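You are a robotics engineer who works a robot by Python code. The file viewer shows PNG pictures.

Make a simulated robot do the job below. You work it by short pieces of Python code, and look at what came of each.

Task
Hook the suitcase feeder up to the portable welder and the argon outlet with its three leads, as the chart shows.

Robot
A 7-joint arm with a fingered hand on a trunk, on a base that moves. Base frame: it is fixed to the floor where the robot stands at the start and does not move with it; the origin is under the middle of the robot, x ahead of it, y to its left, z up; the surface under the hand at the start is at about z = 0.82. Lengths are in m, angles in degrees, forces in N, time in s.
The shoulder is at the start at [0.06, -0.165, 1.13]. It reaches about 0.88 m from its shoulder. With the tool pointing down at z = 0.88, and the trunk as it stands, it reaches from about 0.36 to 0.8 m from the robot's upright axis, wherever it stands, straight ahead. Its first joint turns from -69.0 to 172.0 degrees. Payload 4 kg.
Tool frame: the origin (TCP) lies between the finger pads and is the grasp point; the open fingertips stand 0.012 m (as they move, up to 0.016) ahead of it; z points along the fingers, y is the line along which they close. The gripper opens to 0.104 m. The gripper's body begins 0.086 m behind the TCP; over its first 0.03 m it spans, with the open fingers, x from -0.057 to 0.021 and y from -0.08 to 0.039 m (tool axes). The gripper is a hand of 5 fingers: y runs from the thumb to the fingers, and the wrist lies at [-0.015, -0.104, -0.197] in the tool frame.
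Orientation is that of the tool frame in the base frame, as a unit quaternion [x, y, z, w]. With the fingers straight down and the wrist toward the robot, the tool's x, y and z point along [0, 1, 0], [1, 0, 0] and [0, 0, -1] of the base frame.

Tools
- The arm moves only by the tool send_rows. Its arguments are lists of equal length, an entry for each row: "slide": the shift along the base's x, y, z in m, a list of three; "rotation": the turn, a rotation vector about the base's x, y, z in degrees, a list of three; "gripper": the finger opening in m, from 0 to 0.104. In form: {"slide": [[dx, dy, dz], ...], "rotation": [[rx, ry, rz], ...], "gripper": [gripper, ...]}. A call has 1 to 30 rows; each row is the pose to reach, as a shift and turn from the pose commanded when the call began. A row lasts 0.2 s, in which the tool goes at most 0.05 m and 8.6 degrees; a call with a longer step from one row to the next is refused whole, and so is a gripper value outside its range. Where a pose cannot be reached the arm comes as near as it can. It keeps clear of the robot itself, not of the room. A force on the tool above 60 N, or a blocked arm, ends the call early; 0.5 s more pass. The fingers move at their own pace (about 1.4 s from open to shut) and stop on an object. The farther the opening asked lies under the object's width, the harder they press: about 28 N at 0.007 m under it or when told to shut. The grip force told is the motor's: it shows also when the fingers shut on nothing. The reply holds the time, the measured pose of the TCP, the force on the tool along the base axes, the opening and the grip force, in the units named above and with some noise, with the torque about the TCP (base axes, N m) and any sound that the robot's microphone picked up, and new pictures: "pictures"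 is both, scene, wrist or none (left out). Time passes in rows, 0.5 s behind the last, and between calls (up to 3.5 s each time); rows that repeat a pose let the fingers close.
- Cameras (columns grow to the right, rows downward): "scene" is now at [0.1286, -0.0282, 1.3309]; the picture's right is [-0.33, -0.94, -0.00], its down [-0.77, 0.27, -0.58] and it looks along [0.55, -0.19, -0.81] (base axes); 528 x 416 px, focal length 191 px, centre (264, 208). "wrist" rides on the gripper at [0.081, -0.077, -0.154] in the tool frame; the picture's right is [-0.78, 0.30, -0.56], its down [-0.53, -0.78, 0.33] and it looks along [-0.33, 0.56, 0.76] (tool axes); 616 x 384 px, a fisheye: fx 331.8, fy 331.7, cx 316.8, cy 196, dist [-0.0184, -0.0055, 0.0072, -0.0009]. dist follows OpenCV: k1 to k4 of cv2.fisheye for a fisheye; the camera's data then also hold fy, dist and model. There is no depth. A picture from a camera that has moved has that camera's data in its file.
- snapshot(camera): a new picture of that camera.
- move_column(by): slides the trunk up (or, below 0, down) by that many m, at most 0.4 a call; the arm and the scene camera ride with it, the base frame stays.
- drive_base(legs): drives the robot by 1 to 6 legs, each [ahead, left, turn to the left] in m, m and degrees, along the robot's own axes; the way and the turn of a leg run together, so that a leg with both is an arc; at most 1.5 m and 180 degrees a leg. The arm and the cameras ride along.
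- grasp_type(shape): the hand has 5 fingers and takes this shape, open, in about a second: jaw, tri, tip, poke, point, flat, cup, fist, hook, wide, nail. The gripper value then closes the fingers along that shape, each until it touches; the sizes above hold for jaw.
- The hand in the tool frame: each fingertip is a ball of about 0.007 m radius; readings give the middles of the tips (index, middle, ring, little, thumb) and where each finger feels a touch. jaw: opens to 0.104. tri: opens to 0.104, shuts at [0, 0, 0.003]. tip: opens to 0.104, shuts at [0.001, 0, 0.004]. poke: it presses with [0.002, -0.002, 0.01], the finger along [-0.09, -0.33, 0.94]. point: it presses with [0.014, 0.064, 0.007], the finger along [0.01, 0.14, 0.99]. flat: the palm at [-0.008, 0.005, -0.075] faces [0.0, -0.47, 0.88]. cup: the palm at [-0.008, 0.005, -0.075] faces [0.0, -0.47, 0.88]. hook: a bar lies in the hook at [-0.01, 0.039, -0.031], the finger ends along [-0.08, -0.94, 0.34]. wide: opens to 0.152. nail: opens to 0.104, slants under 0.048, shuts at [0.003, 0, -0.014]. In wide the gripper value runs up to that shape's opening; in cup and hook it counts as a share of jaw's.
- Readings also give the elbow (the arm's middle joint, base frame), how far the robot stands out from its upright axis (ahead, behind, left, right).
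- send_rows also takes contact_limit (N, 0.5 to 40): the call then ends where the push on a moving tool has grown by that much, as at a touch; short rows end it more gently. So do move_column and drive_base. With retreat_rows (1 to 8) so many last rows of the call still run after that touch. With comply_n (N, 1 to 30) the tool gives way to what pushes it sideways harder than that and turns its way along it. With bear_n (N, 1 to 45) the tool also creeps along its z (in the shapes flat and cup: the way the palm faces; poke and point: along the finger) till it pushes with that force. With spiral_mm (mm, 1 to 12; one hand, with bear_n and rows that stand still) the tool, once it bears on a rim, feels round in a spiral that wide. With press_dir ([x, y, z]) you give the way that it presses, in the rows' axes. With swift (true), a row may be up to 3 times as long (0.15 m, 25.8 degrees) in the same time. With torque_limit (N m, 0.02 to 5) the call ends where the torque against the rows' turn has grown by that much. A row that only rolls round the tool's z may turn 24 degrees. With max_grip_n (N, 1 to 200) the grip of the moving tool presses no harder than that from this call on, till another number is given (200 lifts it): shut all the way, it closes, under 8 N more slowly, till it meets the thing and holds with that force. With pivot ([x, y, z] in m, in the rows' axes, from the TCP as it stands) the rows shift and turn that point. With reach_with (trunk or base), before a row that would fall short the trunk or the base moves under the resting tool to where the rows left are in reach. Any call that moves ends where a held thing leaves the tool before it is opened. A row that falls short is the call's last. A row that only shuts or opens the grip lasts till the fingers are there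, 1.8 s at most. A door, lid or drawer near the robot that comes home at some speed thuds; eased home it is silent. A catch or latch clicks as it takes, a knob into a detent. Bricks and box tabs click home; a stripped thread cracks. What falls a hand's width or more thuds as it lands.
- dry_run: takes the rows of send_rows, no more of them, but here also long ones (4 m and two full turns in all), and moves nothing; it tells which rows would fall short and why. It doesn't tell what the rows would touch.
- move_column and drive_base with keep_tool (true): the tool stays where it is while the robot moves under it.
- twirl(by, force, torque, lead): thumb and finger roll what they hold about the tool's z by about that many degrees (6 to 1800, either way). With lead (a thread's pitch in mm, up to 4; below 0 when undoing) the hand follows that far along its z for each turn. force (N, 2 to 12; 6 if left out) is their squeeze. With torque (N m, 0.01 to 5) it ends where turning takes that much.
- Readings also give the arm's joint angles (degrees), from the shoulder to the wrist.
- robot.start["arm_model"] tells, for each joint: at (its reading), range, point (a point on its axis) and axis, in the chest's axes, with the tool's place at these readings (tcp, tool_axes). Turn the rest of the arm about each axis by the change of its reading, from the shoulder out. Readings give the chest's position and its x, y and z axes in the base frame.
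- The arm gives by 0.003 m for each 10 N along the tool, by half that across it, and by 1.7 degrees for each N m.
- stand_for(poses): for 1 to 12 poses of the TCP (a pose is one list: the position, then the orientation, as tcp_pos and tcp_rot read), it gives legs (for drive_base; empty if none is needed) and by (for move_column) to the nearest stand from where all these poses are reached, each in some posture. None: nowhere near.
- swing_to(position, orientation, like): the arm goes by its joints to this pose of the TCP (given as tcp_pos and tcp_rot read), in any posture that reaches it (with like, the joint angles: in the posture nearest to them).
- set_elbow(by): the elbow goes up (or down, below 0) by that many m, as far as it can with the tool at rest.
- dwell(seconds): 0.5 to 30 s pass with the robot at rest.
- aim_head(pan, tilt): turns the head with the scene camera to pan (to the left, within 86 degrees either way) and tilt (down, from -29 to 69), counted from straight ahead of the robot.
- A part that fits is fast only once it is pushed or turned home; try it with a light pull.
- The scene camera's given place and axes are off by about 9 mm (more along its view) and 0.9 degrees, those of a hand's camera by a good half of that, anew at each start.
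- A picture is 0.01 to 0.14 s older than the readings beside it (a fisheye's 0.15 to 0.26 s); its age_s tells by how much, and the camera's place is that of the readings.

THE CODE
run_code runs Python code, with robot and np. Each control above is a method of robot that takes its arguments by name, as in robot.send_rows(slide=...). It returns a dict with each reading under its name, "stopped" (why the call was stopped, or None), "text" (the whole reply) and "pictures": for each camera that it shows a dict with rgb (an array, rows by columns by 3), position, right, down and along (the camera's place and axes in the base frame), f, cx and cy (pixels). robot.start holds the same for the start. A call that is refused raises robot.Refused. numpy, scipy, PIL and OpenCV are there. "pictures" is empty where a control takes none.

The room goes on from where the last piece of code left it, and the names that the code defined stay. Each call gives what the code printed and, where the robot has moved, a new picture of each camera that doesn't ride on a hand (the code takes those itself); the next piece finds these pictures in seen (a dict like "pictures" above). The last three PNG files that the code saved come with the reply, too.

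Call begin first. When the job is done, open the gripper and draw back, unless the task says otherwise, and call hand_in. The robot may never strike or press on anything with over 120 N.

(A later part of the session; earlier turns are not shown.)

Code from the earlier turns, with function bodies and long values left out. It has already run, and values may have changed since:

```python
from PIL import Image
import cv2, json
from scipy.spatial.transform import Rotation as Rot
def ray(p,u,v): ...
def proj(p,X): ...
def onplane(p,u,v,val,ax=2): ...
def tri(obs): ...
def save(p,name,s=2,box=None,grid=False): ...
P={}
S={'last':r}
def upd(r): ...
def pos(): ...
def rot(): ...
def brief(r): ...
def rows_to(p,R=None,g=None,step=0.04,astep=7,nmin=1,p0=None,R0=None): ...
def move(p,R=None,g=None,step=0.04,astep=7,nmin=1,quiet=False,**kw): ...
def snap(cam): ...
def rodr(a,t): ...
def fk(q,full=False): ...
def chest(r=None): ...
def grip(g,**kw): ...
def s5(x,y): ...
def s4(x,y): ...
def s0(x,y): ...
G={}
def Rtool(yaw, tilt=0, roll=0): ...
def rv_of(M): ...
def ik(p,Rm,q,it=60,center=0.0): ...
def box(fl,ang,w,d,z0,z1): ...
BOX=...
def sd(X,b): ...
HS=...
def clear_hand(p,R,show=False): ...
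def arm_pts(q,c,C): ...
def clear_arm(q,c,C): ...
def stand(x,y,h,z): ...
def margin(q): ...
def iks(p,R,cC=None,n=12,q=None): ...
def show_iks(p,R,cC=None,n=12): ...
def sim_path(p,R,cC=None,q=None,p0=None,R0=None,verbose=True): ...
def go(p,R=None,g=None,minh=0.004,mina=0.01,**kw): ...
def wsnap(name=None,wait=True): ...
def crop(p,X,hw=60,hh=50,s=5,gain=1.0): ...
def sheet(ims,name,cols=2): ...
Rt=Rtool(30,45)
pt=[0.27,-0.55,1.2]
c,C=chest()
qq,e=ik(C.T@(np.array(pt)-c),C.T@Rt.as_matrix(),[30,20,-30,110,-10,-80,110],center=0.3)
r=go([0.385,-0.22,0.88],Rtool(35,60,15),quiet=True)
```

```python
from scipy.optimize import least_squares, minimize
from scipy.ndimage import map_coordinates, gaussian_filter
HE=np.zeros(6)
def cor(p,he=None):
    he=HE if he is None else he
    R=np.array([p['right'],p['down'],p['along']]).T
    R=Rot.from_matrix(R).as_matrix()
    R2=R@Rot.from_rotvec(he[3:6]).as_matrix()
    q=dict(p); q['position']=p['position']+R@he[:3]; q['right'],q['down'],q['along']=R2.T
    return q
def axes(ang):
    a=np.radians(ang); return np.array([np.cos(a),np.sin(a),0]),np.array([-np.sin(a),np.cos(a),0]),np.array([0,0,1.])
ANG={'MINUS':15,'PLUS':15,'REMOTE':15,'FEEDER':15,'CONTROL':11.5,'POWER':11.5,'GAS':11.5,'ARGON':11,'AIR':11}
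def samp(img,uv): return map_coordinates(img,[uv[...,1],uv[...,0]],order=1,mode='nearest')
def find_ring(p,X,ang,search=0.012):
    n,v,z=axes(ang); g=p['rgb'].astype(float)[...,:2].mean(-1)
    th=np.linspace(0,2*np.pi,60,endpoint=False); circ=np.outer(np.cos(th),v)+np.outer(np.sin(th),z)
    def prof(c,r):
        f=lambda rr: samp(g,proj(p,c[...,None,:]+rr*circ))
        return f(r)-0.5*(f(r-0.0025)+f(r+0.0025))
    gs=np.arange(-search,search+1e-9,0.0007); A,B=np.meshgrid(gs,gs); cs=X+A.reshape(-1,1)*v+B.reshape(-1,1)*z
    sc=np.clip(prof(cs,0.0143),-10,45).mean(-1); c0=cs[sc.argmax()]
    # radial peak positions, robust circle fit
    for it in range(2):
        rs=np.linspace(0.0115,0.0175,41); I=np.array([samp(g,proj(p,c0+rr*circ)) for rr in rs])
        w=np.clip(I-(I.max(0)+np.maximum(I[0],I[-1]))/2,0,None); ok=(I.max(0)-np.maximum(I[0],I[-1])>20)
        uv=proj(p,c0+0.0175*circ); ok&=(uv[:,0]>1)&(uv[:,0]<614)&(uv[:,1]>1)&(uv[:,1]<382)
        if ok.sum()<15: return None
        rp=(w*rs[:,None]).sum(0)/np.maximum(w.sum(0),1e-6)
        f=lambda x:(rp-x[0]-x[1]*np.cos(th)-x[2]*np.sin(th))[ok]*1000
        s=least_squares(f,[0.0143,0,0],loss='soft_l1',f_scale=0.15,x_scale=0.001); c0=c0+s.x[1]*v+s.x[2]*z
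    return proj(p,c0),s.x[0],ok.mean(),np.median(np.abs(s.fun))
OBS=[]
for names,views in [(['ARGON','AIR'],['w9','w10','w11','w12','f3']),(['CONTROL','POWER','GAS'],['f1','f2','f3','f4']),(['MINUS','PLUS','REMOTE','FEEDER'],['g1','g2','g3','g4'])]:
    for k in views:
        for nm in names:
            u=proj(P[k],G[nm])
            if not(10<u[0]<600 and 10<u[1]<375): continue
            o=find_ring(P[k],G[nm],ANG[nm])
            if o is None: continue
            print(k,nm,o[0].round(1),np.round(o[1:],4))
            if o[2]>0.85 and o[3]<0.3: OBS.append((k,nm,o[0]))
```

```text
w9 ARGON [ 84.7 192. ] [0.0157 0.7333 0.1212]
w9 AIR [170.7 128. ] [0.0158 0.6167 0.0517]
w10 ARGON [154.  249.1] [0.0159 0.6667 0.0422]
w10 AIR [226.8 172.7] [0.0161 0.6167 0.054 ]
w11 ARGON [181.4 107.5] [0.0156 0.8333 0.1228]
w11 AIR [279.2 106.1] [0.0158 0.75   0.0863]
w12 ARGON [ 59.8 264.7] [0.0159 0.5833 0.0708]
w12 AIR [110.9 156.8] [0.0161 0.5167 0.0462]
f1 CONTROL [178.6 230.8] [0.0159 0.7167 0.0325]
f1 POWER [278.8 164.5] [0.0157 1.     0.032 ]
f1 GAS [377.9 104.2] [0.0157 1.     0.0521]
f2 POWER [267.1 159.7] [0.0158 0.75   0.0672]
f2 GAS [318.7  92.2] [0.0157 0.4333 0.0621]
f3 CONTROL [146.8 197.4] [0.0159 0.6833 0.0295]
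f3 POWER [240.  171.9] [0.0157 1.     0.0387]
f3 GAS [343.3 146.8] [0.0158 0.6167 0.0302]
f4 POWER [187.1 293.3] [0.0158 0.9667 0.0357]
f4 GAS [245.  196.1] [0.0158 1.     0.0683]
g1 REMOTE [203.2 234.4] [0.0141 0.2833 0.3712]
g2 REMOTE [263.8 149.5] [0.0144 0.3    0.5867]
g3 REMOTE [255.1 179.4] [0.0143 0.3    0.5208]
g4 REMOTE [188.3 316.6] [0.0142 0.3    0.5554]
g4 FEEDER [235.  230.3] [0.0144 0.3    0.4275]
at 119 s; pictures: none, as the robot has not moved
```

```python
R0_=0.0158
def find_ring(p,X,ang,search=0.016):
    n,v,z=axes(ang); g=p['rgb'].astype(float)[...,:2].mean(-1)
    th=np.linspace(0,2*np.pi,60,endpoint=False); circ=np.outer(np.cos(th),v)+np.outer(np.sin(th),z)
    def prof(c,r):
        f=lambda rr: samp(g,proj(p,c[...,None,:]+rr*circ))
        return f(r)-np.maximum(f(r-0.003),f(r+0.003))
    gs=np.arange(-search,search+1e-9,0.0007); A,B=np.meshgrid(gs,gs); cs=X+A.reshape(-1,1)*v+B.reshape(-1,1)*z
    sc=np.clip(prof(cs,R0_),-5,35).mean(-1); c0=cs[sc.argmax()]
    for it in range(2):
        rs=np.linspace(R0_-0.0038,R0_+0.0038,41); I=np.array([samp(g,proj(p,c0+rr*circ)) for rr in rs])
        bg=np.maximum(I[0],I[-1]); w=np.clip(I-(I.max(0)+bg)/2,0,None); ok=(I.max(0)-bg>18)&(bg<55)
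        uv=proj(p,c0+0.0195*circ); ok&=(uv[:,0]>1)&(uv[:,0]<614)&(uv[:,1]>1)&(uv[:,1]<382)
        if ok.sum()<15: return None
        rp=(w*rs[:,None]).sum(0)/np.maximum(w.sum(0),1e-6)
        f=lambda x:(rp-x[0]-x[1]*np.cos(th)-x[2]*np.sin(th))[ok]*1000
        s=least_squares(f,[R0_,0,0],loss='soft_l1',f_scale=0.15,x_scale=0.001); c0=c0+s.x[1]*v+s.x[2]*z
    return proj(p,c0),s.x[0],ok.mean(),np.median(np.abs(s.fun))
SETS=[(['ARGON','AIR'],['w9','w10','w11','w12']),(['CONTROL','POWER','GAS'],['f1','f2','f3','f4']),(['MINUS','PLUS','REMOTE','FEEDER'],['g1','g2','g3','g4'])]
def collect(verbose=False):
    OBS=[]
    for names,views in SETS:
        for k in views:
            for nm in names:
                pc=cor(P[k]); u=proj(pc,G[nm])
                if not(10<u[0]<600 and 10<u[1]<375): continue
                o=find_ring(pc,G[nm],ANG[nm])
                if o is None: continue
                if verbose: print(k,nm,o[0].round(1),np.round(o[1:],4))
                if o[2]>0.55 and o[3]<0.25: OBS.append((k,nm,o[0]))
    return OBS
def BA(OBS,prior=True):
    names=sorted(set(o[1] for o in OBS)); views=sorted(set(o[0] for o in OBS))
    def f(x):
        he=x[:6]; X=x[6:6+3*len(names)].reshape(-1,3); V=x[6+3*len(names):].reshape(-1,6)
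        pc={k:cor(P[k],he+V[i]) for i,k in enumerate(views)}
        res=[(proj(pc[k],X[names.index(nm)])-uv)/0.15 for k,nm,uv in OBS]
        return np.r_[np.ravel(res),he[:3]/0.004,he[3:]/0.008,(V[:,:3]/0.0003).ravel(),(V[:,3:]/0.0012).ravel()]
    x0=np.r_[HE,np.ravel([G[n] for n in names]),np.zeros(6*len(views))]
    s=least_squares(f,x0,x_scale=0.001,loss='soft_l1',f_scale=2)
    cov=np.linalg.inv(s.jac.T@s.jac); sdv=np.sqrt(np.diag(cov))
    print('he',s.x[:6],'sd',sdv[:6],'rms',np.sqrt(np.mean(s.fun[:2*len(OBS)]**2))*0.15,'view rms',np.sqrt(np.mean(s.fun[2*len(OBS)+6:]**2)))
    return s.x[:6],{n:s.x[6+3*i:9+3*i] for i,n in enumerate(names)},{n:sdv[6+3*i:9+3*i] for i,n in enumerate(names)}
OBS=collect(True); HE,Gn,sdn=BA(OBS); G.update(Gn)
OBS=collect(); HE,Gn,sdn=BA(OBS); G.update(Gn)
for n in Gn: print(n,Gn[n],sdn[n])
for a,b in [('MINUS','FEEDER'),('CONTROL','GAS'),('ARGON','AIR')]:
    d=G[a]-G[b]; print(a,np.degrees(np.arctan2(-d[0],d[1])),np.linalg.norm(d))
```

```text
w9 ARGON [ 84.4 192. ] [0.0159 1.     0.195 ]
w9 AIR [171.2 128. ] [0.0162 1.     0.2145]
w10 ARGON [153.8 249.1] [0.0161 1.     0.101 ]
w10 AIR [226.4 172.7] [0.0163 1.     0.1126]
w11 ARGON [181.3 107.4] [0.0156 1.     0.1388]
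w11 AIR [279. 106.] [0.0159 1.     0.1423]
w12 ARGON [ 60.4 264.4] [0.0163 1.     0.2522]
w12 AIR [111.5 156.6] [0.0166 0.85   0.2587]
f1 CONTROL [178.5 230.7] [0.016 1.    0.029]
f1 POWER [278.8 164.5] [0.0157 1.     0.034 ]
f1 GAS [377.9 104.2] [0.0157 1.     0.0519]
f2 CONTROL [198.3 257.7] [0.0162 1.     0.0494]
f2 POWER [267.1 159.8] [0.0158 1.     0.0806]
f2 GAS [318.8  92.2] [0.0159 1.     0.1418]
f3 CONTROL [146.8 197.4] [0.016  1.     0.0228]
f3 POWER [240.  171.9] [0.0158 1.     0.0326]
f3 GAS [343.3 146.8] [0.0158 0.6167 0.0292]
f4 CONTROL [143.7 373.9] [0.0161 0.65   0.034 ]
f4 POWER [187.1 293.3] [0.0158 1.     0.0348]
f4 GAS [245.  196.1] [0.0158 1.     0.0604]
g1 PLUS [122.2 281.2] [0.0157 1.     0.0701]
g1 REMOTE [197.1 225. ] [0.0158 1.     0.0628]
g1 FEEDER [284.9 163.3] [0.0159 1.     0.0643]
g2 MINUS [143.  314.3] [0.0156 0.3167 0.6642]
g2 PLUS [194.9 231.1] [0.0157 0.2833 0.6039]
g2 REMOTE [264.8 150.1] [0.0155 0.2833 0.3702]
g3 MINUS [100.9 222.2] [0.0152 0.3    0.5672]
g3 PLUS [164.6 194.1] [0.0157 1.     0.0567]
g3 REMOTE [257.1 180.4] [0.0153 0.3333 0.7013]
g4 REMOTE [178.8 313.8] [0.0159 1.     0.0432]
g4 FEEDER [225.6 226.2] [0.016  1.     0.0487]
he [ 0.0022  0.0028  0.0011 -0.0057 -0.0078  0.0096] sd [0.0011 0.001  0.0019 0.0029 0.005  0.0044] rms 0.07217583748879015 view rms 0.8039066056039008
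he [ 0.0018  0.0025  0.0007 -0.006  -0.0062  0.0155] sd [0.0009 0.0009 0.0019 0.0025 0.0042 0.0034] rms 0.07679313484100604 view rms 0.8361340510303451
AIR [ 0.6859 -0.758   0.8965] [0.0025 0.0008 0.0018]
ARGON [ 0.675  -0.6856  0.8967] [0.0024 0.0009 0.0019]
CONTROL [ 0.3733 -0.4012  0.8983] [0.0007 0.0006 0.0013]
FEEDER [ 0.4356 -0.1939  0.8968] [0.0009 0.0007 0.0012]
GAS [ 0.4005 -0.5441  0.8972] [0.0008 0.0007 0.0012]
MINUS [0.4306 0.0795 0.8515] [10296.2889 19203.832  11346.6884]
PLUS [ 0.4038 -0.0648  0.8979] [0.0008 0.0006 0.0014]
POWER [ 0.387  -0.4728  0.8977] [0.0006 0.0006 0.0012]
REMOTE [ 0.4195 -0.1294  0.8975] [0.0007 0.0006 0.0013]
MINUS 1.0387900852063945 0.27721208548914583
CONTROL 10.760050805058452 0.14552296612934051
ARGON 8.582144215234516 0.0731792526030849
at 119 s; pictures: none, as the robot has not moved
```

```python
G['MINUS']=G['PLUS']+(G['PLUS']-G['REMOTE'])
ANG.update({k:13.8 for k in ['MINUS','PLUS','REMOTE','FEEDER']}); ANG.update({k:10.8 for k in ['CONTROL','POWER','GAS']}); ANG.update({'ARGON':9,'AIR':9})
for i in range(2):
    OBS=collect(); HE,Gn,sdn=BA(OBS); G.update(Gn)
print(len(OBS))
for n in Gn: print(n,Gn[n],sdn[n])
for a,b in [('MINUS','FEEDER'),('CONTROL','GAS'),('ARGON','AIR')]:
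    d=G[a]-G[b]; print(a,np.degrees(np.arctan2(-d[0],d[1])),np.linalg.norm(d))
C_=lambda k:cor(P[k])
print('outlet bl',tri([(C_('w9'),82,266),(C_('w10'),179,326),(C_('w11'),147,165),(C_('w12'),87,343)]))
print('outlet br',tri([(C_('w9'),212,160),(C_('w10'),290,199),(C_('w11'),307,159),(C_('w12'),150,175)]))
print('feeder bl',tri([(C_('f1'),195,305),(C_('f2'),214,350),(C_('f3'),147,271)]))
print('welder bl',tri([(C_('g1'),107,371),(C_('g3'),104,284)]))
def rect(p,c,e1,e2,hw,hh,res=0.0002,gain=1.5):
    a=np.arange(-hw,hw,res); b=np.arange(-hh,hh,res); A,B=np.meshgrid(a,b)
    uv=proj(p,c+A[...,None]*e1+B[...,None]*e2).astype(np.float32)
    im=cv2.remap(p['rgb'],uv[...,0],uv[...,1],cv2.INTER_CUBIC)
    return np.clip(255*(im/255.)**(1/gain),0,255).astype(np.uint8)
ims=[]
for k,nm in [('f1','CONTROL'),('g4','FEEDER'),('f3','POWER'),('g3','PLUS'),('f1','GAS'),('w11','ARGON')]:
    n,v,z=axes(ANG[nm]); im=rect(C_(k),G[nm],-v,-z,0.02,0.02,0.0001,2).copy()
    for t in range(0,400,50): im[195:205,t]=(0,255,0); im[t,195:205]=(0,255,0)
    ims.append(im)
sheet(ims,'a.png',3)
```

```text
he [ 0.0012  0.0028  0.0012 -0.0056 -0.0045  0.0139] sd [0.0008 0.0008 0.0017 0.0024 0.0037 0.0032] rms 0.07021944187264033 view rms 0.8599963330335666
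he [ 0.0012  0.0028  0.0012 -0.0055 -0.0045  0.0139] sd [0.0008 0.0008 0.0017 0.0024 0.0037 0.0032] rms 0.07018294230670556 view rms 0.8590844070704646
34
AIR [ 0.6834 -0.7572  0.8985] [0.0016 0.0007 0.0012]
ARGON [ 0.6726 -0.686   0.8986] [0.0015 0.0008 0.0013]
CONTROL [ 0.3735 -0.401   0.8978] [0.0006 0.0006 0.0011]
FEEDER [ 0.4358 -0.1936  0.8966] [0.0009 0.0006 0.0011]
GAS [ 0.4007 -0.5438  0.8969] [0.0007 0.0007 0.0011]
MINUS [0.3884 0.0003 0.8976] [0.001  0.0007 0.0013]
PLUS [ 0.404  -0.0646  0.8974] [0.0008 0.0006 0.0012]
POWER [ 0.3871 -0.4725  0.8974] [0.0006 0.0006 0.001 ]
REMOTE [ 0.4197 -0.1291  0.8971] [0.0007 0.0006 0.0011]
MINUS 13.744983068497307 0.199663596371214
CONTROL 10.770206419600067 0.14536243816072927
ARGON 8.66997210432361 0.07209118004675401
outlet bl (array([ 0.6682, -0.6489,  0.8265]), [0.0005, 0.0011, 0.0013, 0.0006])
outlet br (array([ 0.6923, -0.7944,  0.8231]), [0.0008, 0.0006, 0.0025, 0.0013])
feeder bl (array([ 0.3686, -0.3612,  0.8273]), [0.0012, 0.0004, 0.0008])
welder bl (array([0.3774, 0.0283, 0.8325]), [0.0003, 0.0003])
at 119 s; pictures: a.png
```

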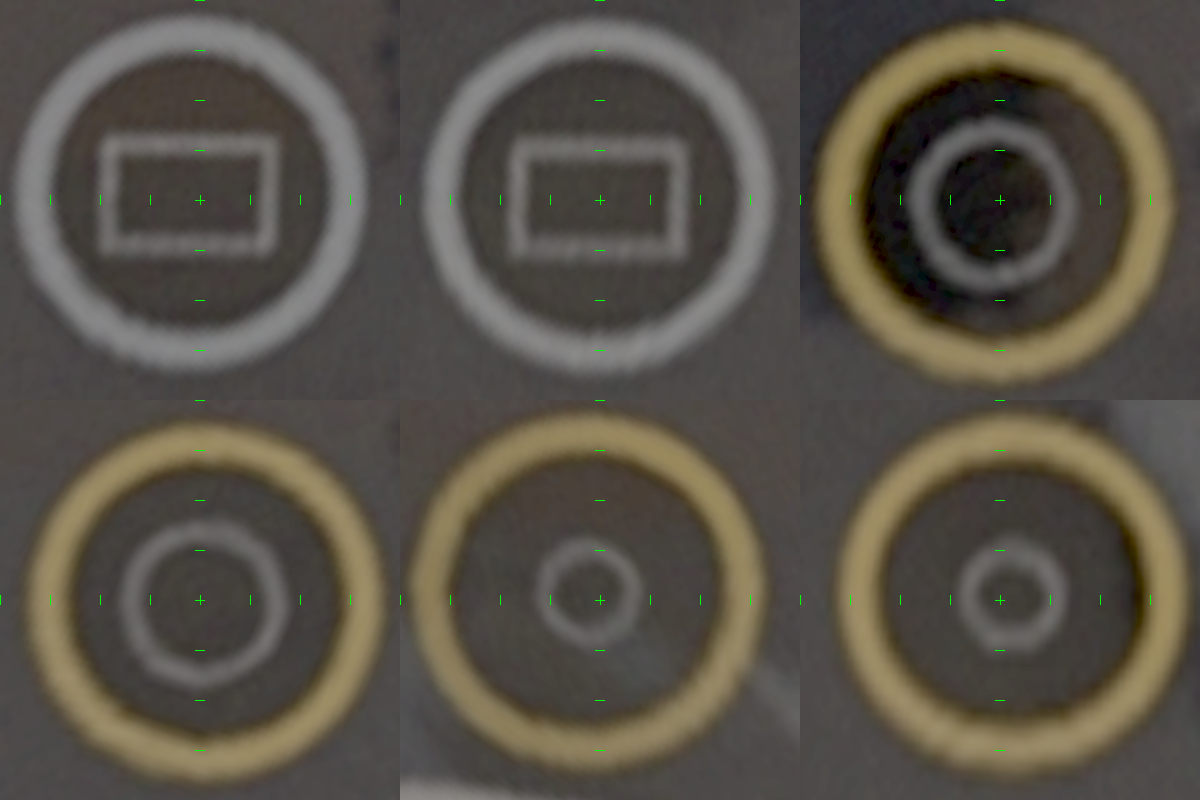

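```python
BOX['table']=box((0.146,0.236),10.2,3.0,0.65,0.77,0.827)
BOX['welder']=box((0.379,0.037),13.75,0.277,0.265,0.82,1.082); BOX['feeder']=box((0.366,-0.362),10.8,0.224,0.272,0.82,1.04); BOX['outlet']=box((0.667,-0.647),8.7,0.15,0.072,0.82,0.982)
BOX['hW']=box((0.45,-0.073),13.75,0.022,0.18,1.07,1.135); BOX['hF']=box((0.43,-0.45),10.8,0.022,0.18,1.03,1.095)
r=go([0.28,-0.2,0.92],Rtool(45,40),quiet=True)
r=go([0.20,-0.05,1.10],Rtool(80,20))
r=upd(robot.aim_head(pan=0,tilt=25)); p=P['s7']=r['pictures']['scene']; pw=wsnap('h1')
from PIL import ImageDraw
def overlay(p,name,ctr,hw=90,hh=80,s=7):
    im=Image.fromarray(crop(p,ctr,hw,hh,s,1.2)); d=ImageDraw.Draw(im); u0=np.round(proj(p,ctr)).astype(int)-[hw,hh]
    for h in HS[-4:]:
        X=pos()+rot().apply(h[:3]); u=(proj(p,X)-u0)*s; rr=h[3]/((X-p['position'])@p['along'])*p['f']*s
        d.ellipse([u[0]-rr,u[1]-rr,u[0]+rr,u[1]+rr],outline=(255,255,0))
    for X in [pw['position'],pos()]:
        u=(proj(p,X)-u0)*s; d.ellipse([u[0]-4,u[1]-4,u[0]+4,u[1]+4],fill=(255,0,0))
    im.save(name)
overlay(p,'a.png',pos()+rot().apply([0.03,-0.05,-0.11])); print(np.linalg.norm(pw['position']-p['position']))
```

```text
sim hand (0.036, 'table', 11) arm (0.131, 'table') err 0.0 margin 35 [ 11.  36. -23. 109.  -0. -66. 105.]
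sim hand (0.091, 'table', 1) arm (0.225, 'table') err 0.0 margin 21 [ 63.  41. -58. 122.  41. -94.  92.]
stopped: None | tcp_pos: [0.1979, -0.0507, 1.1029] | tcp_rot: [0.754, 0.634, 0.134, -0.112] | wrist_force: [-0.2, 0.4, -0.2] | wrist_torque: [-0.01, -0.01, -0.02] | width: 0.04 | grasp_force: 0.1 | joint angles: [58.6, 38.3, -51.8, 122.7, 38.1, -97.9, 89.1]
   > joints allow a turn about the tool's z of: [80.0, -250.0]
0.40142981952017465
at 124 s; pictures: scene, a.png
```

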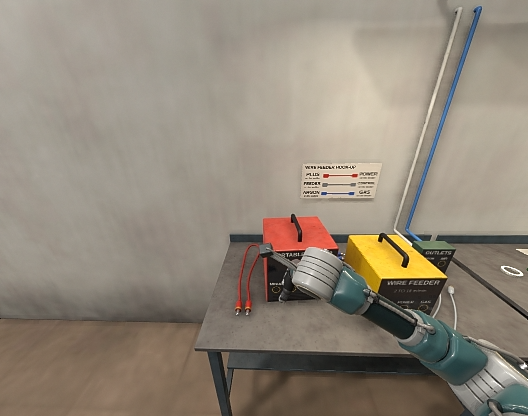

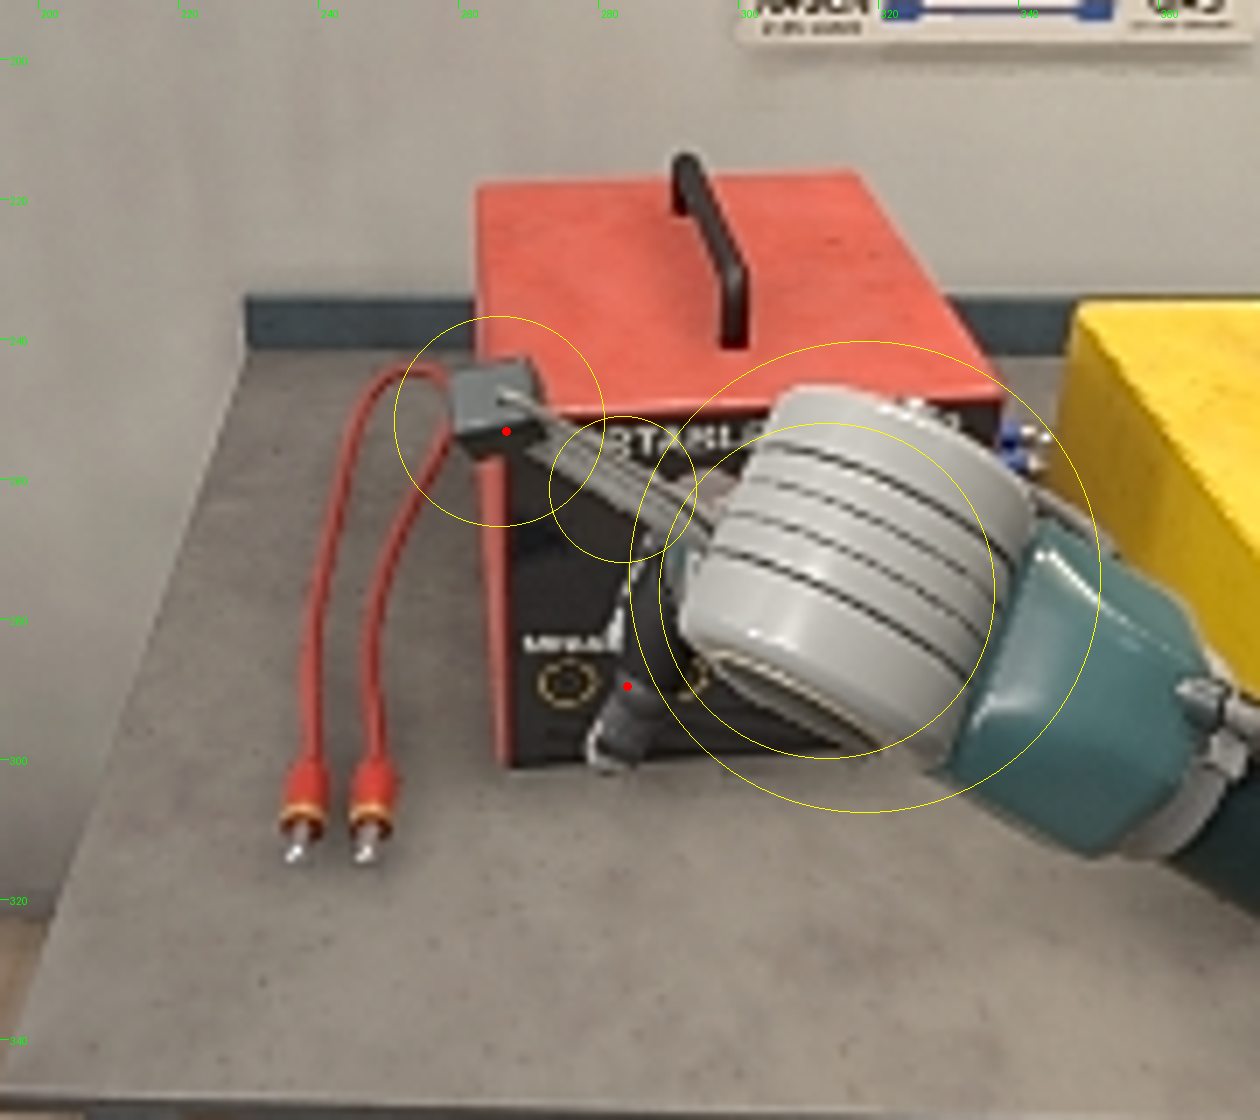

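```python
HS[-2]=[0.085,-0.084,-0.163,0.02]; HS[-1]=[0.05,-0.085,-0.165,0.012]; HS[-3,3]=0.055
r=upd(robot.drive_base(legs=[[0.02,0.25,0]])); print(r['robot x, y, heading'],r['tcp_pos'],r['chest position'])
r=go([0.27,0.12,0.95],Rtool(40,15)); wsnap('r1')
r=go([0.285,0.11,0.89],Rtool(12,0)); wsnap('r2')
sheet([P[k]['rgb'] for k in ['r1','r2']],'a.png')
sheet([crop(P[k],[0.327,0.12,0.84],80,80,4,gain=1.3) for k in ['r1','r2']],'b.png')
```

```text
[-0.3714, 0.1513, 11.7] [0.168, 0.201, 1.1021] [-0.3648, 0.1496, 1.2762]
sim hand (0.083, 'welder', 5) arm (0.207, 'welder') err 0.0 margin 19 [ 62.  36. -74.  95.  28. -95. 120.]
stopped: None | tcp_pos: [0.271, 0.122, 0.9513] | tcp_rot: [0.932, 0.339, 0.123, -0.044] | wrist_force: [0.1, 0.2, 0.7] | wrist_torque: [-0.02, -0.01, 0.03] | width: 0.04 | grasp_force: 0.0 | joint angles: [50.2, 31.5, -57.5, 94.9, 16.8, -99.9, 109.9]
   > joints allow a turn about the tool's z of: [70.0, -90.0]
sim hand (0.051, 'table', 0) arm (0.16, 'welder') err 0.0 margin 7 [  60.   17.  -66.   59.   28. -108.  123.]
stopped: None | tcp_pos: [0.2841, 0.1091, 0.89] | tcp_rot: [0.995, 0.103, 0.001, -0.001] | wrist_force: [-0.3, -0.4, -0.2] | wrist_torque: [0.0, -0.03, -0.01] | width: 0.04 | grasp_force: 0.0 | joint angles: [55.2, 14.9, -56.3, 60.5, 17.6, -110.8, 118.4]
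   > joints allow a turn about the tool's z of: [40.0, -200.0]
at 130 s; pictures: scene, a.png, b.png
```

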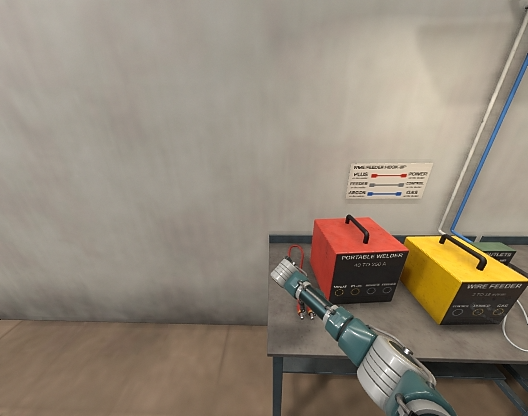

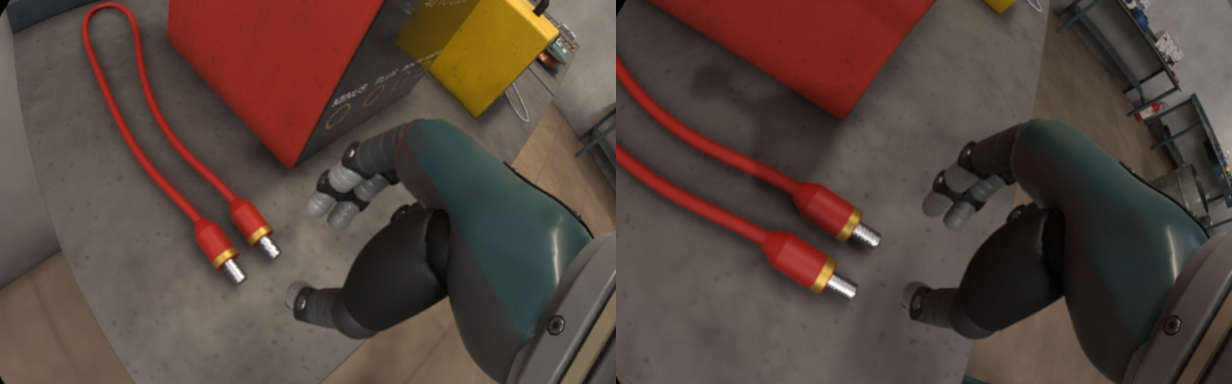

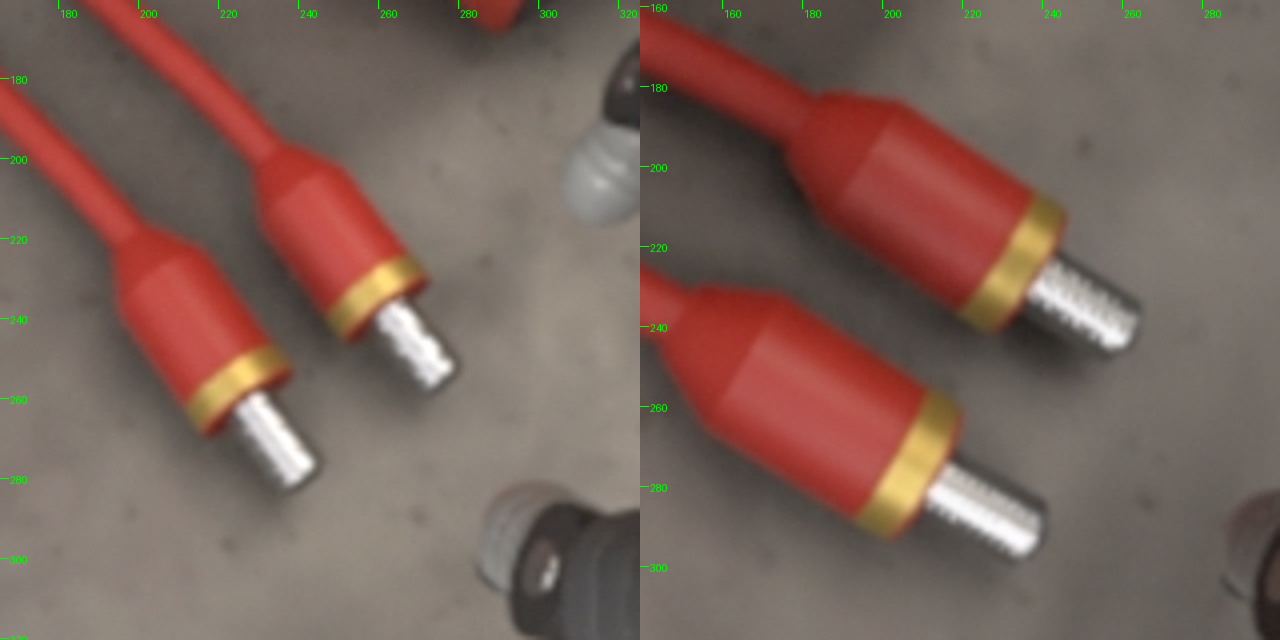

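```python
DIM={'red':dict(R=0.013,Lb=0.036,Lc=0.012,rc=0.007,rp=0.0058,Lp=0.021,c0=0.001,c1=0.007),
     'grey':dict(R=0.0105,Lb=0.036,Lc=0.012,rc=0.005,rp=0.006,Lp=0.013,c0=0.001,c1=0.007),
     'blue':dict(R=0.0075,Lb=0.03,Lc=0.01,rc=0.004,rp=0.003,Lp=0.018,c0=0.001,c1=0.005)}
def dvec(h,pit): h,pit=np.radians([h,pit]); return np.array([np.cos(h)*np.cos(pit),np.sin(h)*np.cos(pit),np.sin(pit)])
def plug_edges(cam,c,d,D,parts='bcptg',smin=-1):
    o=cam['position']-c; op=o-(o@d)*d; dist=np.linalg.norm(op); e1=op/dist; e2=np.cross(d,e1); X=[];T=[]
    def sil(s0,r0,s1,r1,n):
        for sg in(1,-1):
            for t in np.linspace(0.12,0.88,n):
                s=s0+(s1-s0)*t; r=r0+(r1-r0)*t; k=(r1-r0)/(s1-s0)
                ca=np.clip((r+k*(o@d-s))/dist,-1,1); w=ca*e1+sg*np.sqrt(1-ca*ca)*e2
                X.append(c+s*d+r*w); T.append(d+k*w)
    def arc(s,r,a0,a1,n):
        for a in np.radians(np.linspace(a0,a1,n)):
            X.append(c+s*d+r*(np.cos(a)*e1+np.sin(a)*e2)); T.append(-np.sin(a)*e1+np.cos(a)*e2)
    if 'b' in parts: sil(max(-D['Lb'],smin),D['R'],-D['c1'],D['R'],10)
    if 'c' in parts: sil(-D['Lb']-D['Lc'],D['rc'],-D['Lb'],D['R'],4)
    if 'p' in parts: sil(0.003,D['rp'],D['Lp']-0.001,D['rp'],7)
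    if 't' in parts: arc(D['Lp'],D['rp'],*((-50,50) if o@d<D['Lp'] else (130,230)),5)
    if 'g' in parts: arc(-D['c1'],D['R']+0.0003,-65,65,9); arc(-D['c0'],D['R']+0.0003,-65,65,9)
    return np.array(X),np.array(T)
def edge_search(cam,X,T,rng_px):
    uv=proj(cam,X); t=proj(cam,X+1e-4*T)-uv; t/=np.linalg.norm(t,axis=1)[:,None]; n=np.c_[-t[:,1],t[:,0]]
    ks=np.arange(-rng_px-1,rng_px+1.01,0.25); pts=uv[:,None]+ks[None,:,None]*n[:,None]
    im=np.sqrt(cam['rgb'].astype(float))*16
    I=sum(np.stack([samp(im[...,ch],pts+o*t[:,None]) for ch in range(3)],-1) for o in(-1,0,1))/3
    I=np.concatenate([I.mean(-1,keepdims=True),1.5*(I-I.mean(-1,keepdims=True))],-1)
    g=np.linalg.norm(I[:,8:]-I[:,:-8],axis=-1); kk=ks[4:-4]; g=gaussian_filter(g,(0,1.5))
    j=(g*np.exp(-0.5*(kk/(rng_px*1.0))**2)).argmax(1)
    for _ in range(4):
        jm=np.clip(j-1,0,len(kk)-1); jp=np.clip(j+1,0,len(kk)-1); a=np.arange(len(j)); j=np.where(g[a,jp]>g[a,j],jp,np.where(g[a,jm]>g[a,j],jm,j))
    w=np.clip(g[np.arange(len(j)),j]/15,0,1)*((j>0)&(j<len(kk)-1))
    return uv+kk[j][:,None]*n,n,w
def fit_plug(cams,x0,kind,sig,parts='bcptg',free=(),ranges=(4,3,2,1.5),smin=-1,verbose=True,maskf=None):
    # x=(cx,cy,cz,heading,pitch); sig: prior sd about x0
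    D=dict(DIM[kind]); x0=np.array(x0,float); x=np.r_[x0,[D[k] for k in free]]; d0=x[5:].copy()
    def mod(x):
        DD=dict(D); DD.update(zip(free,x[5:])); return x[:3],dvec(x[3],x[4]),DD
    for rg in ranges:
        M=[]
        for cam in cams:
            e,n,w=edge_search(cam,*plug_edges(cam,*mod(x),parts,smin),rg)
            if maskf: w=w*maskf(e)
            M.append((e,n,w))
        def f(x):
            res=[((proj(cam,plug_edges(cam,*mod(x),parts,smin)[0])-e)*n).sum(1)*w/0.5 for cam,(e,n,w) in zip(cams,M)]
            res=np.concatenate(res); res=np.sign(res)*np.sqrt(2*np.log1p(res**2/2))
            return np.r_[res,(x[:5]-x0)/sig,(x[5:]-d0)/0.002]
        s=least_squares(f,x,x_scale=np.r_[[1e-3]*3,1,1,[1e-3]*len(free)]); x=s.x
    sdv=np.sqrt(np.diag(np.linalg.inv(s.jac.T@s.jac)))
    if verbose: print(kind,x[:5].round(4),'sd',sdv[:5].round(4),dict(zip(free,x[5:].round(4))),'rms',np.sqrt(np.mean(s.fun**2)).round(2))
    return x[:5],mod(x)[2]
def draw_plug(cam,xs,kind,hw=60,hh=50,s=5,ctr=None,gain=1.3,extra=()):
    xs=np.atleast_2d(xs); ctr=np.mean([x[:3]-0.01*dvec(x[3],x[4]) for x in xs],0) if ctr is None else ctr
    im=Image.fromarray(crop(cam,ctr,hw,hh,s,gain)); d=ImageDraw.Draw(im); u0=np.round(proj(cam,ctr)).astype(int)-[hw,hh]
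    for x in xs:
        for u in (proj(cam,plug_edges(cam,x[:3],dvec(x[3],x[4]),DIM[kind])[0])-u0+0.5)*s: d.ellipse([u[0]-1,u[1]-1,u[0]+1,u[1]+1],fill=(0,255,255))
    for X in extra:
        u=(proj(cam,X)-u0+0.5)*s; d.ellipse([u[0]-1.5,u[1]-1.5,u[0]+1.5,u[1]+1.5],fill=(255,0,255))
    return np.array(im)
ZT=0.827
def init_plug(cam,uf,ub,z):
    a=onplane(cam,*uf,z); b=onplane(cam,*ub,z); d=a-b; return np.r_[a,np.degrees(np.arctan2(d[1],d[0])),0]
cams=[C_('r1'),C_('r2')]
xa=init_plug(cams[1],(237,226),(180,190),0.84); xb=init_plug(cams[1],(209,277),(146,237),0.84); print(xa,xb)
fr=('R','Lb','Lc','rc','rp','Lp','c0','c1')
xa,Da=fit_plug(cams,xa,'red',[.005,.005,.005,5,2],free=fr); xb,Db=fit_plug(cams,xb,'red',[.005,.005,.005,5,2],free=fr)
DIM['red']={k:(Da[k]+Db[k])/2 for k in Da}
sheet([draw_plug(c,[xa,xb],'red',70,70,5) for c in cams],'a.png')
```

```text
[   0.3215    0.1069    0.84   -168.9025    0.    ] [   0.3157    0.147     0.84   -170.5308    0.    ]
red [   0.3206    0.1051    0.8354 -170.6008    1.6849] sd [0.001  0.0002 0.0004 0.464  1.0476] {'R': np.float64(0.0122), 'Lb': np.float64(0.0347), 'Lc': np.float64(0.0118), 'rc': np.float64(0.0066), 'rp': np.float64(0.0036), 'Lp': np.float64(0.0196), 'c0': np.float64(0.0003), 'c1': np.float64(0.0074)} rms 0.6
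red [   0.3138    0.1448    0.8352 -170.882     1.8068] sd [0.001  0.0002 0.0004 0.2883 1.0385] {'R': np.float64(0.0124), 'Lb': np.float64(0.0346), 'Lc': np.float64(0.0118), 'rc': np.float64(0.0065), 'rp': np.float64(0.0036), 'Lp': np.float64(0.0195), 'c0': np.float64(0.0003), 'c1': np.float64(0.0073)} rms 0.52
at 130 s; pictures: a.png
```

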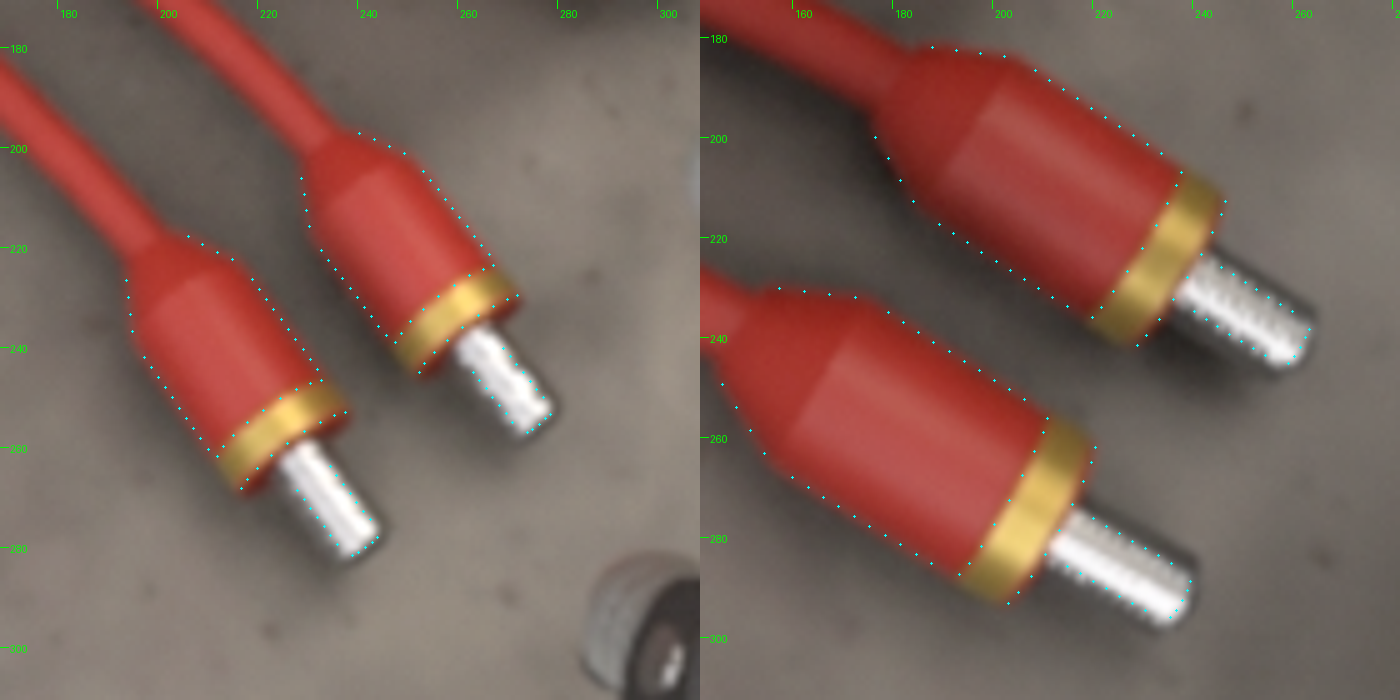

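```python
DIM['red'].update(rp=0.0055,Lp=0.020)
r=upd(robot.drive_base(legs=[[0.06,-0.08,0]])); print(r['robot x, y, heading'],r['tcp_pos'],r['chest position'])
r=go([0.27,0.04,0.85],Rtool(20,0))
p=pos(); r=move(p-[0,0,0.025],Rtool(20,0),step=0.001,contact_limit=2.0)
r=upd(robot.dwell(seconds=1)); brief(r); print(r['fingertips'])
print([ (pos()+rot().apply(f))[2]-0.007 for f in r['fingertips']])
r=move(pos()+[0,0,0.04],Rtool(20,0))
```

```text
[-0.2955, 0.0812, 12.1] [0.3574, 0.0426, 0.8889] [-0.2897, 0.0825, 1.276]
sim hand (0.011, 'table', 0) arm (0.078, 'welder') err 0.0 margin 3 [  48.   26.  -67.   84.   25. -112.  128.]
stopped: None | tcp_pos: [0.2691, 0.0405, 0.852] | tcp_rot: [0.985, 0.172, 0.0, 0.0] | wrist_force: [0.5, -0.2, -0.4] | wrist_torque: [0.02, 0.04, -0.02] | width: 0.04 | grasp_force: 0.0 | joint angles: [43.4, 23.1, -59.1, 84.1, 16.7, -114.6, 122.6]
   > joints allow a turn about the tool's z of: [50.0, -280.0]
stopped: stopped in row 22: the force on the tool changed by as much as was asked; the commanded pose now lies on the row's line, as far along as the tool got | tcp_pos: [0.2697, 0.0412, 0.8315] | tcp_rot: [0.985, 0.173, -0.001, 0.0] | wrist_force: [0.0, 0.5, 0.1] | wrist_torque: [0.0, 0.0, 0.01] | width: 0.0407 | grasp_force: 0.1 | joint angles: [42.2, 22.5, -59.4, 81.7, 15.7, -112.1, 122.7]
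   > joints allow a turn about the tool's z of: [50.0, -120.0]
   > stopped in row 22: the force on the tool changed by as much as was asked; the commanded pose now lies on the row's line, as far along as the tool got
stopped: None | tcp_pos: [0.271, 0.0395, 0.832] | tcp_rot: [0.985, 0.172, -0.001, 0.001] | wrist_force: [-0.6, -0.6, 0.5] | wrist_torque: [-0.06, 0.0, -0.06] | width: 0.0406 | grasp_force: 0.0 | joint angles: [42.3, 22.3, -59.4, 81.4, 15.7, -112.0, 122.7]
   > mean force: [-0.32, -0.06, 1.18]
   > touch: [[0.0138, 0.0283, 0.0116], [-0.0129, 0.026, 0.0123], -, -, -]
[[0.0075, 0.0265, 0.0032], [-0.0096, 0.0268, 0.0037], [-0.0244, -0.0058, -0.0548], [-0.0368, -0.0087, -0.0616], [-0.0004, -0.0278, 0.0027]]
[np.float64(0.8218257516670651), np.float64(0.821365818439685), np.float64(0.8798468204490648), np.float64(0.8866707759766596), np.float64(0.8222557252320688)]
stopped: None | tcp_pos: [0.2705, 0.0399, 0.8719] | tcp_rot: [0.984, 0.179, -0.002, -0.001] | wrist_force: [-0.5, -0.3, 0.4] | wrist_torque: [0.02, 0.02, -0.02] | width: 0.0406 | grasp_force: 0.0 | joint angles: [49.1, 26.0, -65.5, 86.7, 24.8, -115.4, 126.7]
   > joints allow a turn about the tool's z of: [50.0, -290.0]
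at 143 s; pictures: scene
```

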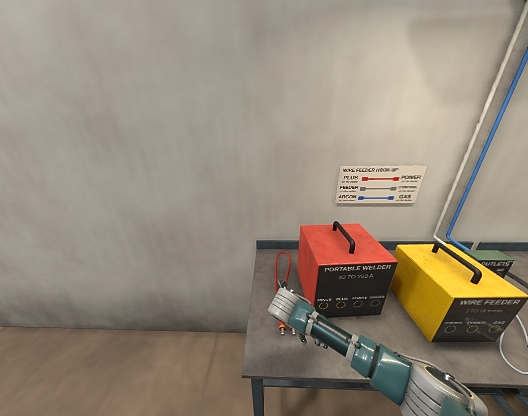

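```python
ZT=0.8205; BOX['table']=box((0.146,0.236),10.2,3.0,0.65,0.77,ZT)
r=go([0.29,0.0,0.88],Rtool(45,35),quiet=True); p=wsnap('g5'); pc=cor(p)
for nm in ['MINUS','PLUS','REMOTE']:
    o=find_ring(pc,G[nm],ANG[nm]); print(nm,o,proj(pc,G[nm]))
ft=[pos()+rot().apply(f) for f in S['last']['fingertips']]
im=Image.fromarray(crop(pc,pos(),80,80,6,1.3)); d=ImageDraw.Draw(im); u0=np.round(proj(pc,pos())).astype(int)-[80,80]
for cam,col in [(pc,(0,255,0)),(p,(255,0,0))]:
  for X in [ft[0],ft[1],ft[4]]:
    u=(proj(cam,X)-u0+.5)*6; rr=0.0075/np.linalg.norm(X-cam['position'])*332*6; d.ellipse([u[0]-rr,u[1]-rr,u[0]+rr,u[1]+rr],outline=col)
im.save('a.png'); save(p,'b.png',2)
```

```text
sim hand (0.039, 'table', 1) arm (0.136, 'welder') err 0.0 margin 5 [ 21.  46. -47. 110.  -0. -71. 123.]
MINUS (array([251.5458, 122.5325]), np.float64(0.01594755690326733), np.float64(1.0), np.float64(0.034579969147549086)) [247.6407 122.9237]
PLUS (array([322.0863,  83.8635]), np.float64(0.015922254939317374), np.float64(1.0), np.float64(0.03683354492716298)) [319.1295  83.7994]
REMOTE (array([376.6824,  56.9348]), np.float64(0.015938020921882064), np.float64(1.0), np.float64(0.03990457878408507)) [374.3551  56.6952]
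at 145 s; pictures: scene, a.png, b.png
```

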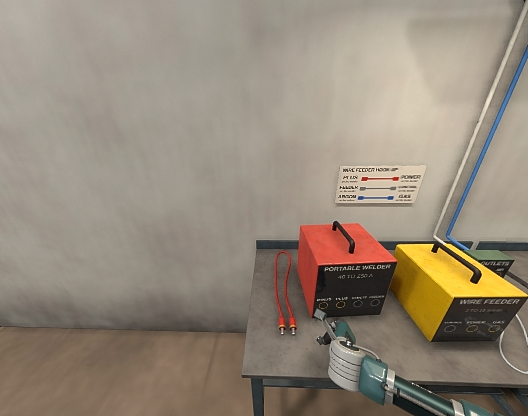

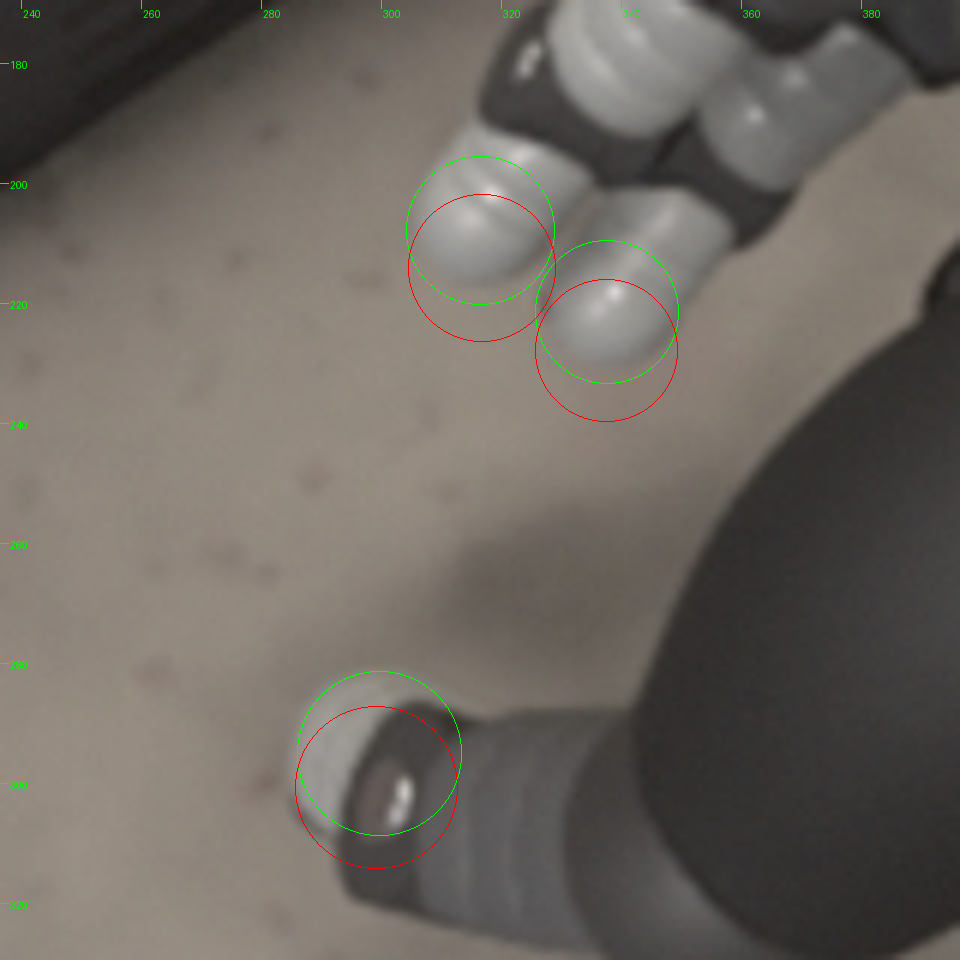

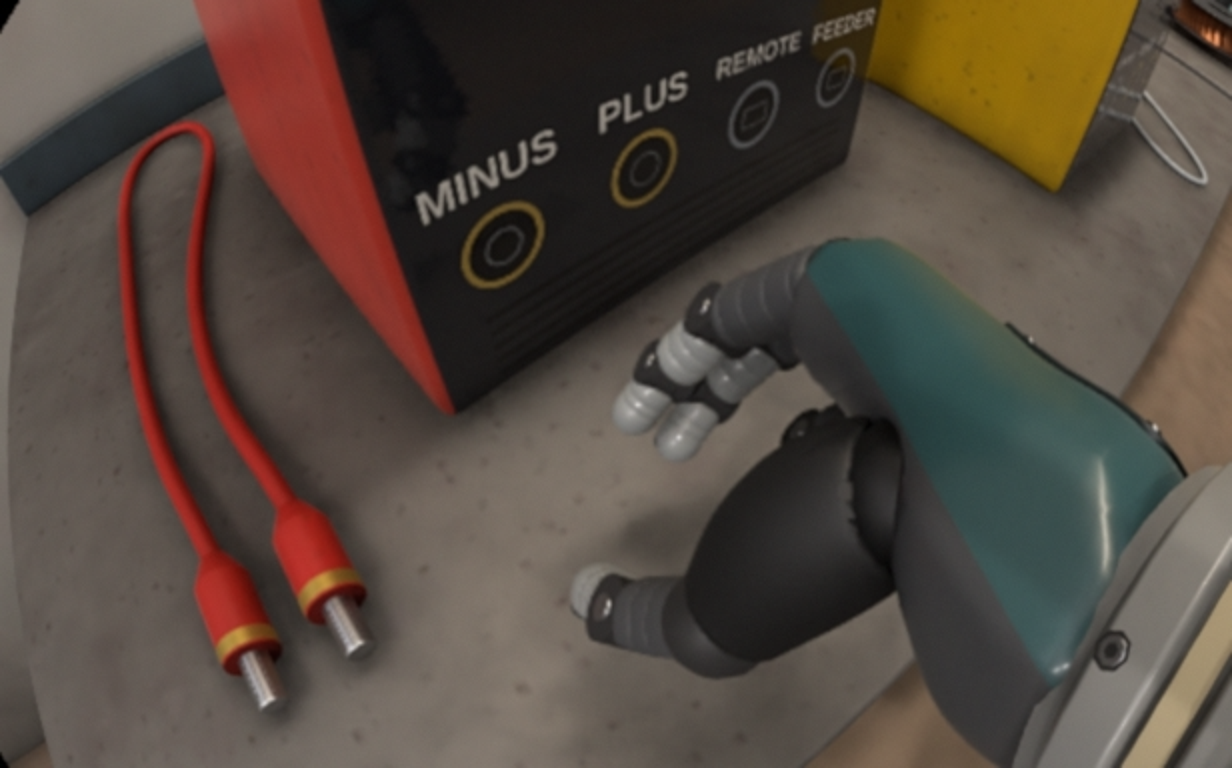

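```python
cams=[C_(k) for k in ['w9','w11','w12']]
ga=init_plug(cams[0],(194,254),(201,316),0.832); gb=init_plug(cams[0],(248,250),(257,310),0.832); print(ga,gb)
fr=('R','Lb','Lc','rc','c0','c1')
ga,Da=fit_plug(cams,ga,'grey',[.005,.005,.005,5,2],parts='bcg',free=fr,ranges=(6,4,3,2,1.5)); gb,Db=fit_plug(cams,gb,'grey',[.005,.005,.005,5,2],parts='bcg',free=fr,ranges=(6,4,3,2,1.5))
DIM['grey']={k:(Da[k]+Db[k])/2 for k in Da}
sheet([draw_plug(c,[ga,gb],'grey',70,70,4) for c in cams],'a.png',3)
SETS[2][1].append('g5')
OBS=collect(); ZP={}
for kind,xs,views in [('red',dict(ra=xa,rb=xb),['r1','r2','g5']),('grey',dict(ga=ga,gb=gb),['w9','w11','w12'])]:
    for nm,x in xs.items():
        for k in views:
            xx,_=fit_plug([C_(k)],x,kind,[.004,.004,.0005,3,.5],parts='bcg',verbose=False,ranges=(6,4,2,1.5))
            X=xx[:3]-0.012*dvec(xx[3],xx[4]); OBS.append((k,nm,proj(C_(k),X))); G[nm]=X; ZP[nm]=ZT+(0.012 if kind=='red' else 0.01)
def BA2(OBS):
    names=sorted(set(o[1] for o in OBS)); views=sorted(set(o[0] for o in OBS))
    pf=P['g5']; tips=[(ft[0],(316,205.5)),(ft[1],(337.5,218.8)),(ft[4],(298.5,295))]
    def f(x):
        he=x[:6]; X=x[6:6+3*len(names)].reshape(-1,3); V=x[6+3*len(names):].reshape(-1,6)
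        pc={k:cor(P[k],he+V[i]) for i,k in enumerate(views)}
        res=[(proj(pc[k],X[names.index(nm)])-uv)/(0.5 if nm in ZP else 0.15) for k,nm,uv in OBS]
        zz=[(X[names.index(n)][2]-ZP[n])/0.0007 for n in ZP]
        zs=np.array([X[i][2] for i,n in enumerate(names) if n not in ZP]); 
        tp=[(proj(cor(pf,he),Xt)-uv)/2 for Xt,uv in tips]
        return np.r_[np.ravel(res),he[:3]/0.004,he[3:]/0.008,(V[:,:3]/0.0005).ravel(),(V[:,3:]/0.002).ravel(),zz,(zs-zs.mean())/0.0007,np.ravel(tp)]
    x0=np.r_[HE,np.ravel([G[n] for n in names]),np.zeros(6*len(views))]
    s=least_squares(f,x0,x_scale=0.001,loss='soft_l1',f_scale=2)
    sdv=np.sqrt(np.diag(np.linalg.inv(s.jac.T@s.jac)))
    print('he',s.x[:6],'sd',sdv[:6],'rms',np.sqrt(np.mean(s.fun**2)),s.fun[-6:])
    return s.x[:6],{n:s.x[6+3*i:9+3*i] for i,n in enumerate(names)}
HE,Gn=BA2(OBS); G.update(Gn)
for n in Gn: print(n,Gn[n])
for a,b in [('MINUS','FEEDER'),('CONTROL','GAS'),('ARGON','AIR')]:
    d=G[a]-G[b]; print(a,np.degrees(np.arctan2(-d[0],d[1])),np.linalg.norm(d))
```

```text
[  0.6232  -0.7318   0.832  -29.65     0.    ] [  0.602   -0.7672   0.832  -30.6689   0.    ]
grey [  0.621   -0.7318   0.8355 -30.6863  -0.3756] sd [0.001  0.0006 0.0006 0.3269 1.1766] {'R': np.float64(0.0103), 'Lb': np.float64(0.0354), 'Lc': np.float64(0.0116), 'rc': np.float64(0.0043), 'c0': np.float64(0.001), 'c1': np.float64(0.0078)} rms 0.74
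grey [  0.6001  -0.7676   0.8346 -32.3739  -0.7217] sd [0.001  0.0006 0.0006 0.3745 1.1973] {'R': np.float64(0.0106), 'Lb': np.float64(0.0341), 'Lc': np.float64(0.0119), 'rc': np.float64(0.0049), 'c0': np.float64(0.0018), 'c1': np.float64(0.0083)} rms 0.68
he [ 0.0011  0.0044  0.0038 -0.0037 -0.0056  0.0083] sd [0.0007 0.0007 0.001  0.0023 0.003  0.0023] rms 0.4716760596558249 [ 0.5075  0.1644  0.3711  0.5563  0.4175 -0.5052]
AIR [ 0.6835 -0.757   0.8954]
ARGON [ 0.6723 -0.6857  0.8952]
CONTROL [ 0.3733 -0.4008  0.8956]
FEEDER [ 0.4352 -0.1927  0.8953]
GAS [ 0.401  -0.5426  0.8952]
MINUS [ 0.3872 -0.0009  0.8957]
PLUS [ 0.4032 -0.065   0.8956]
POWER [ 0.3872 -0.4718  0.8954]
REMOTE [ 0.4191 -0.1288  0.8955]
ga [ 0.6113 -0.7261  0.8308]
gb [ 0.5904 -0.7614  0.8307]
ra [0.3309 0.1069 0.8325]
rb [0.324  0.1465 0.8325]
MINUS 14.048779053963967 0.19767969751698236
CONTROL 11.02954905384977 0.14452007228099353
ARGON 8.91549301099391 0.0721241907677329
at 145 s; pictures: a.png
```

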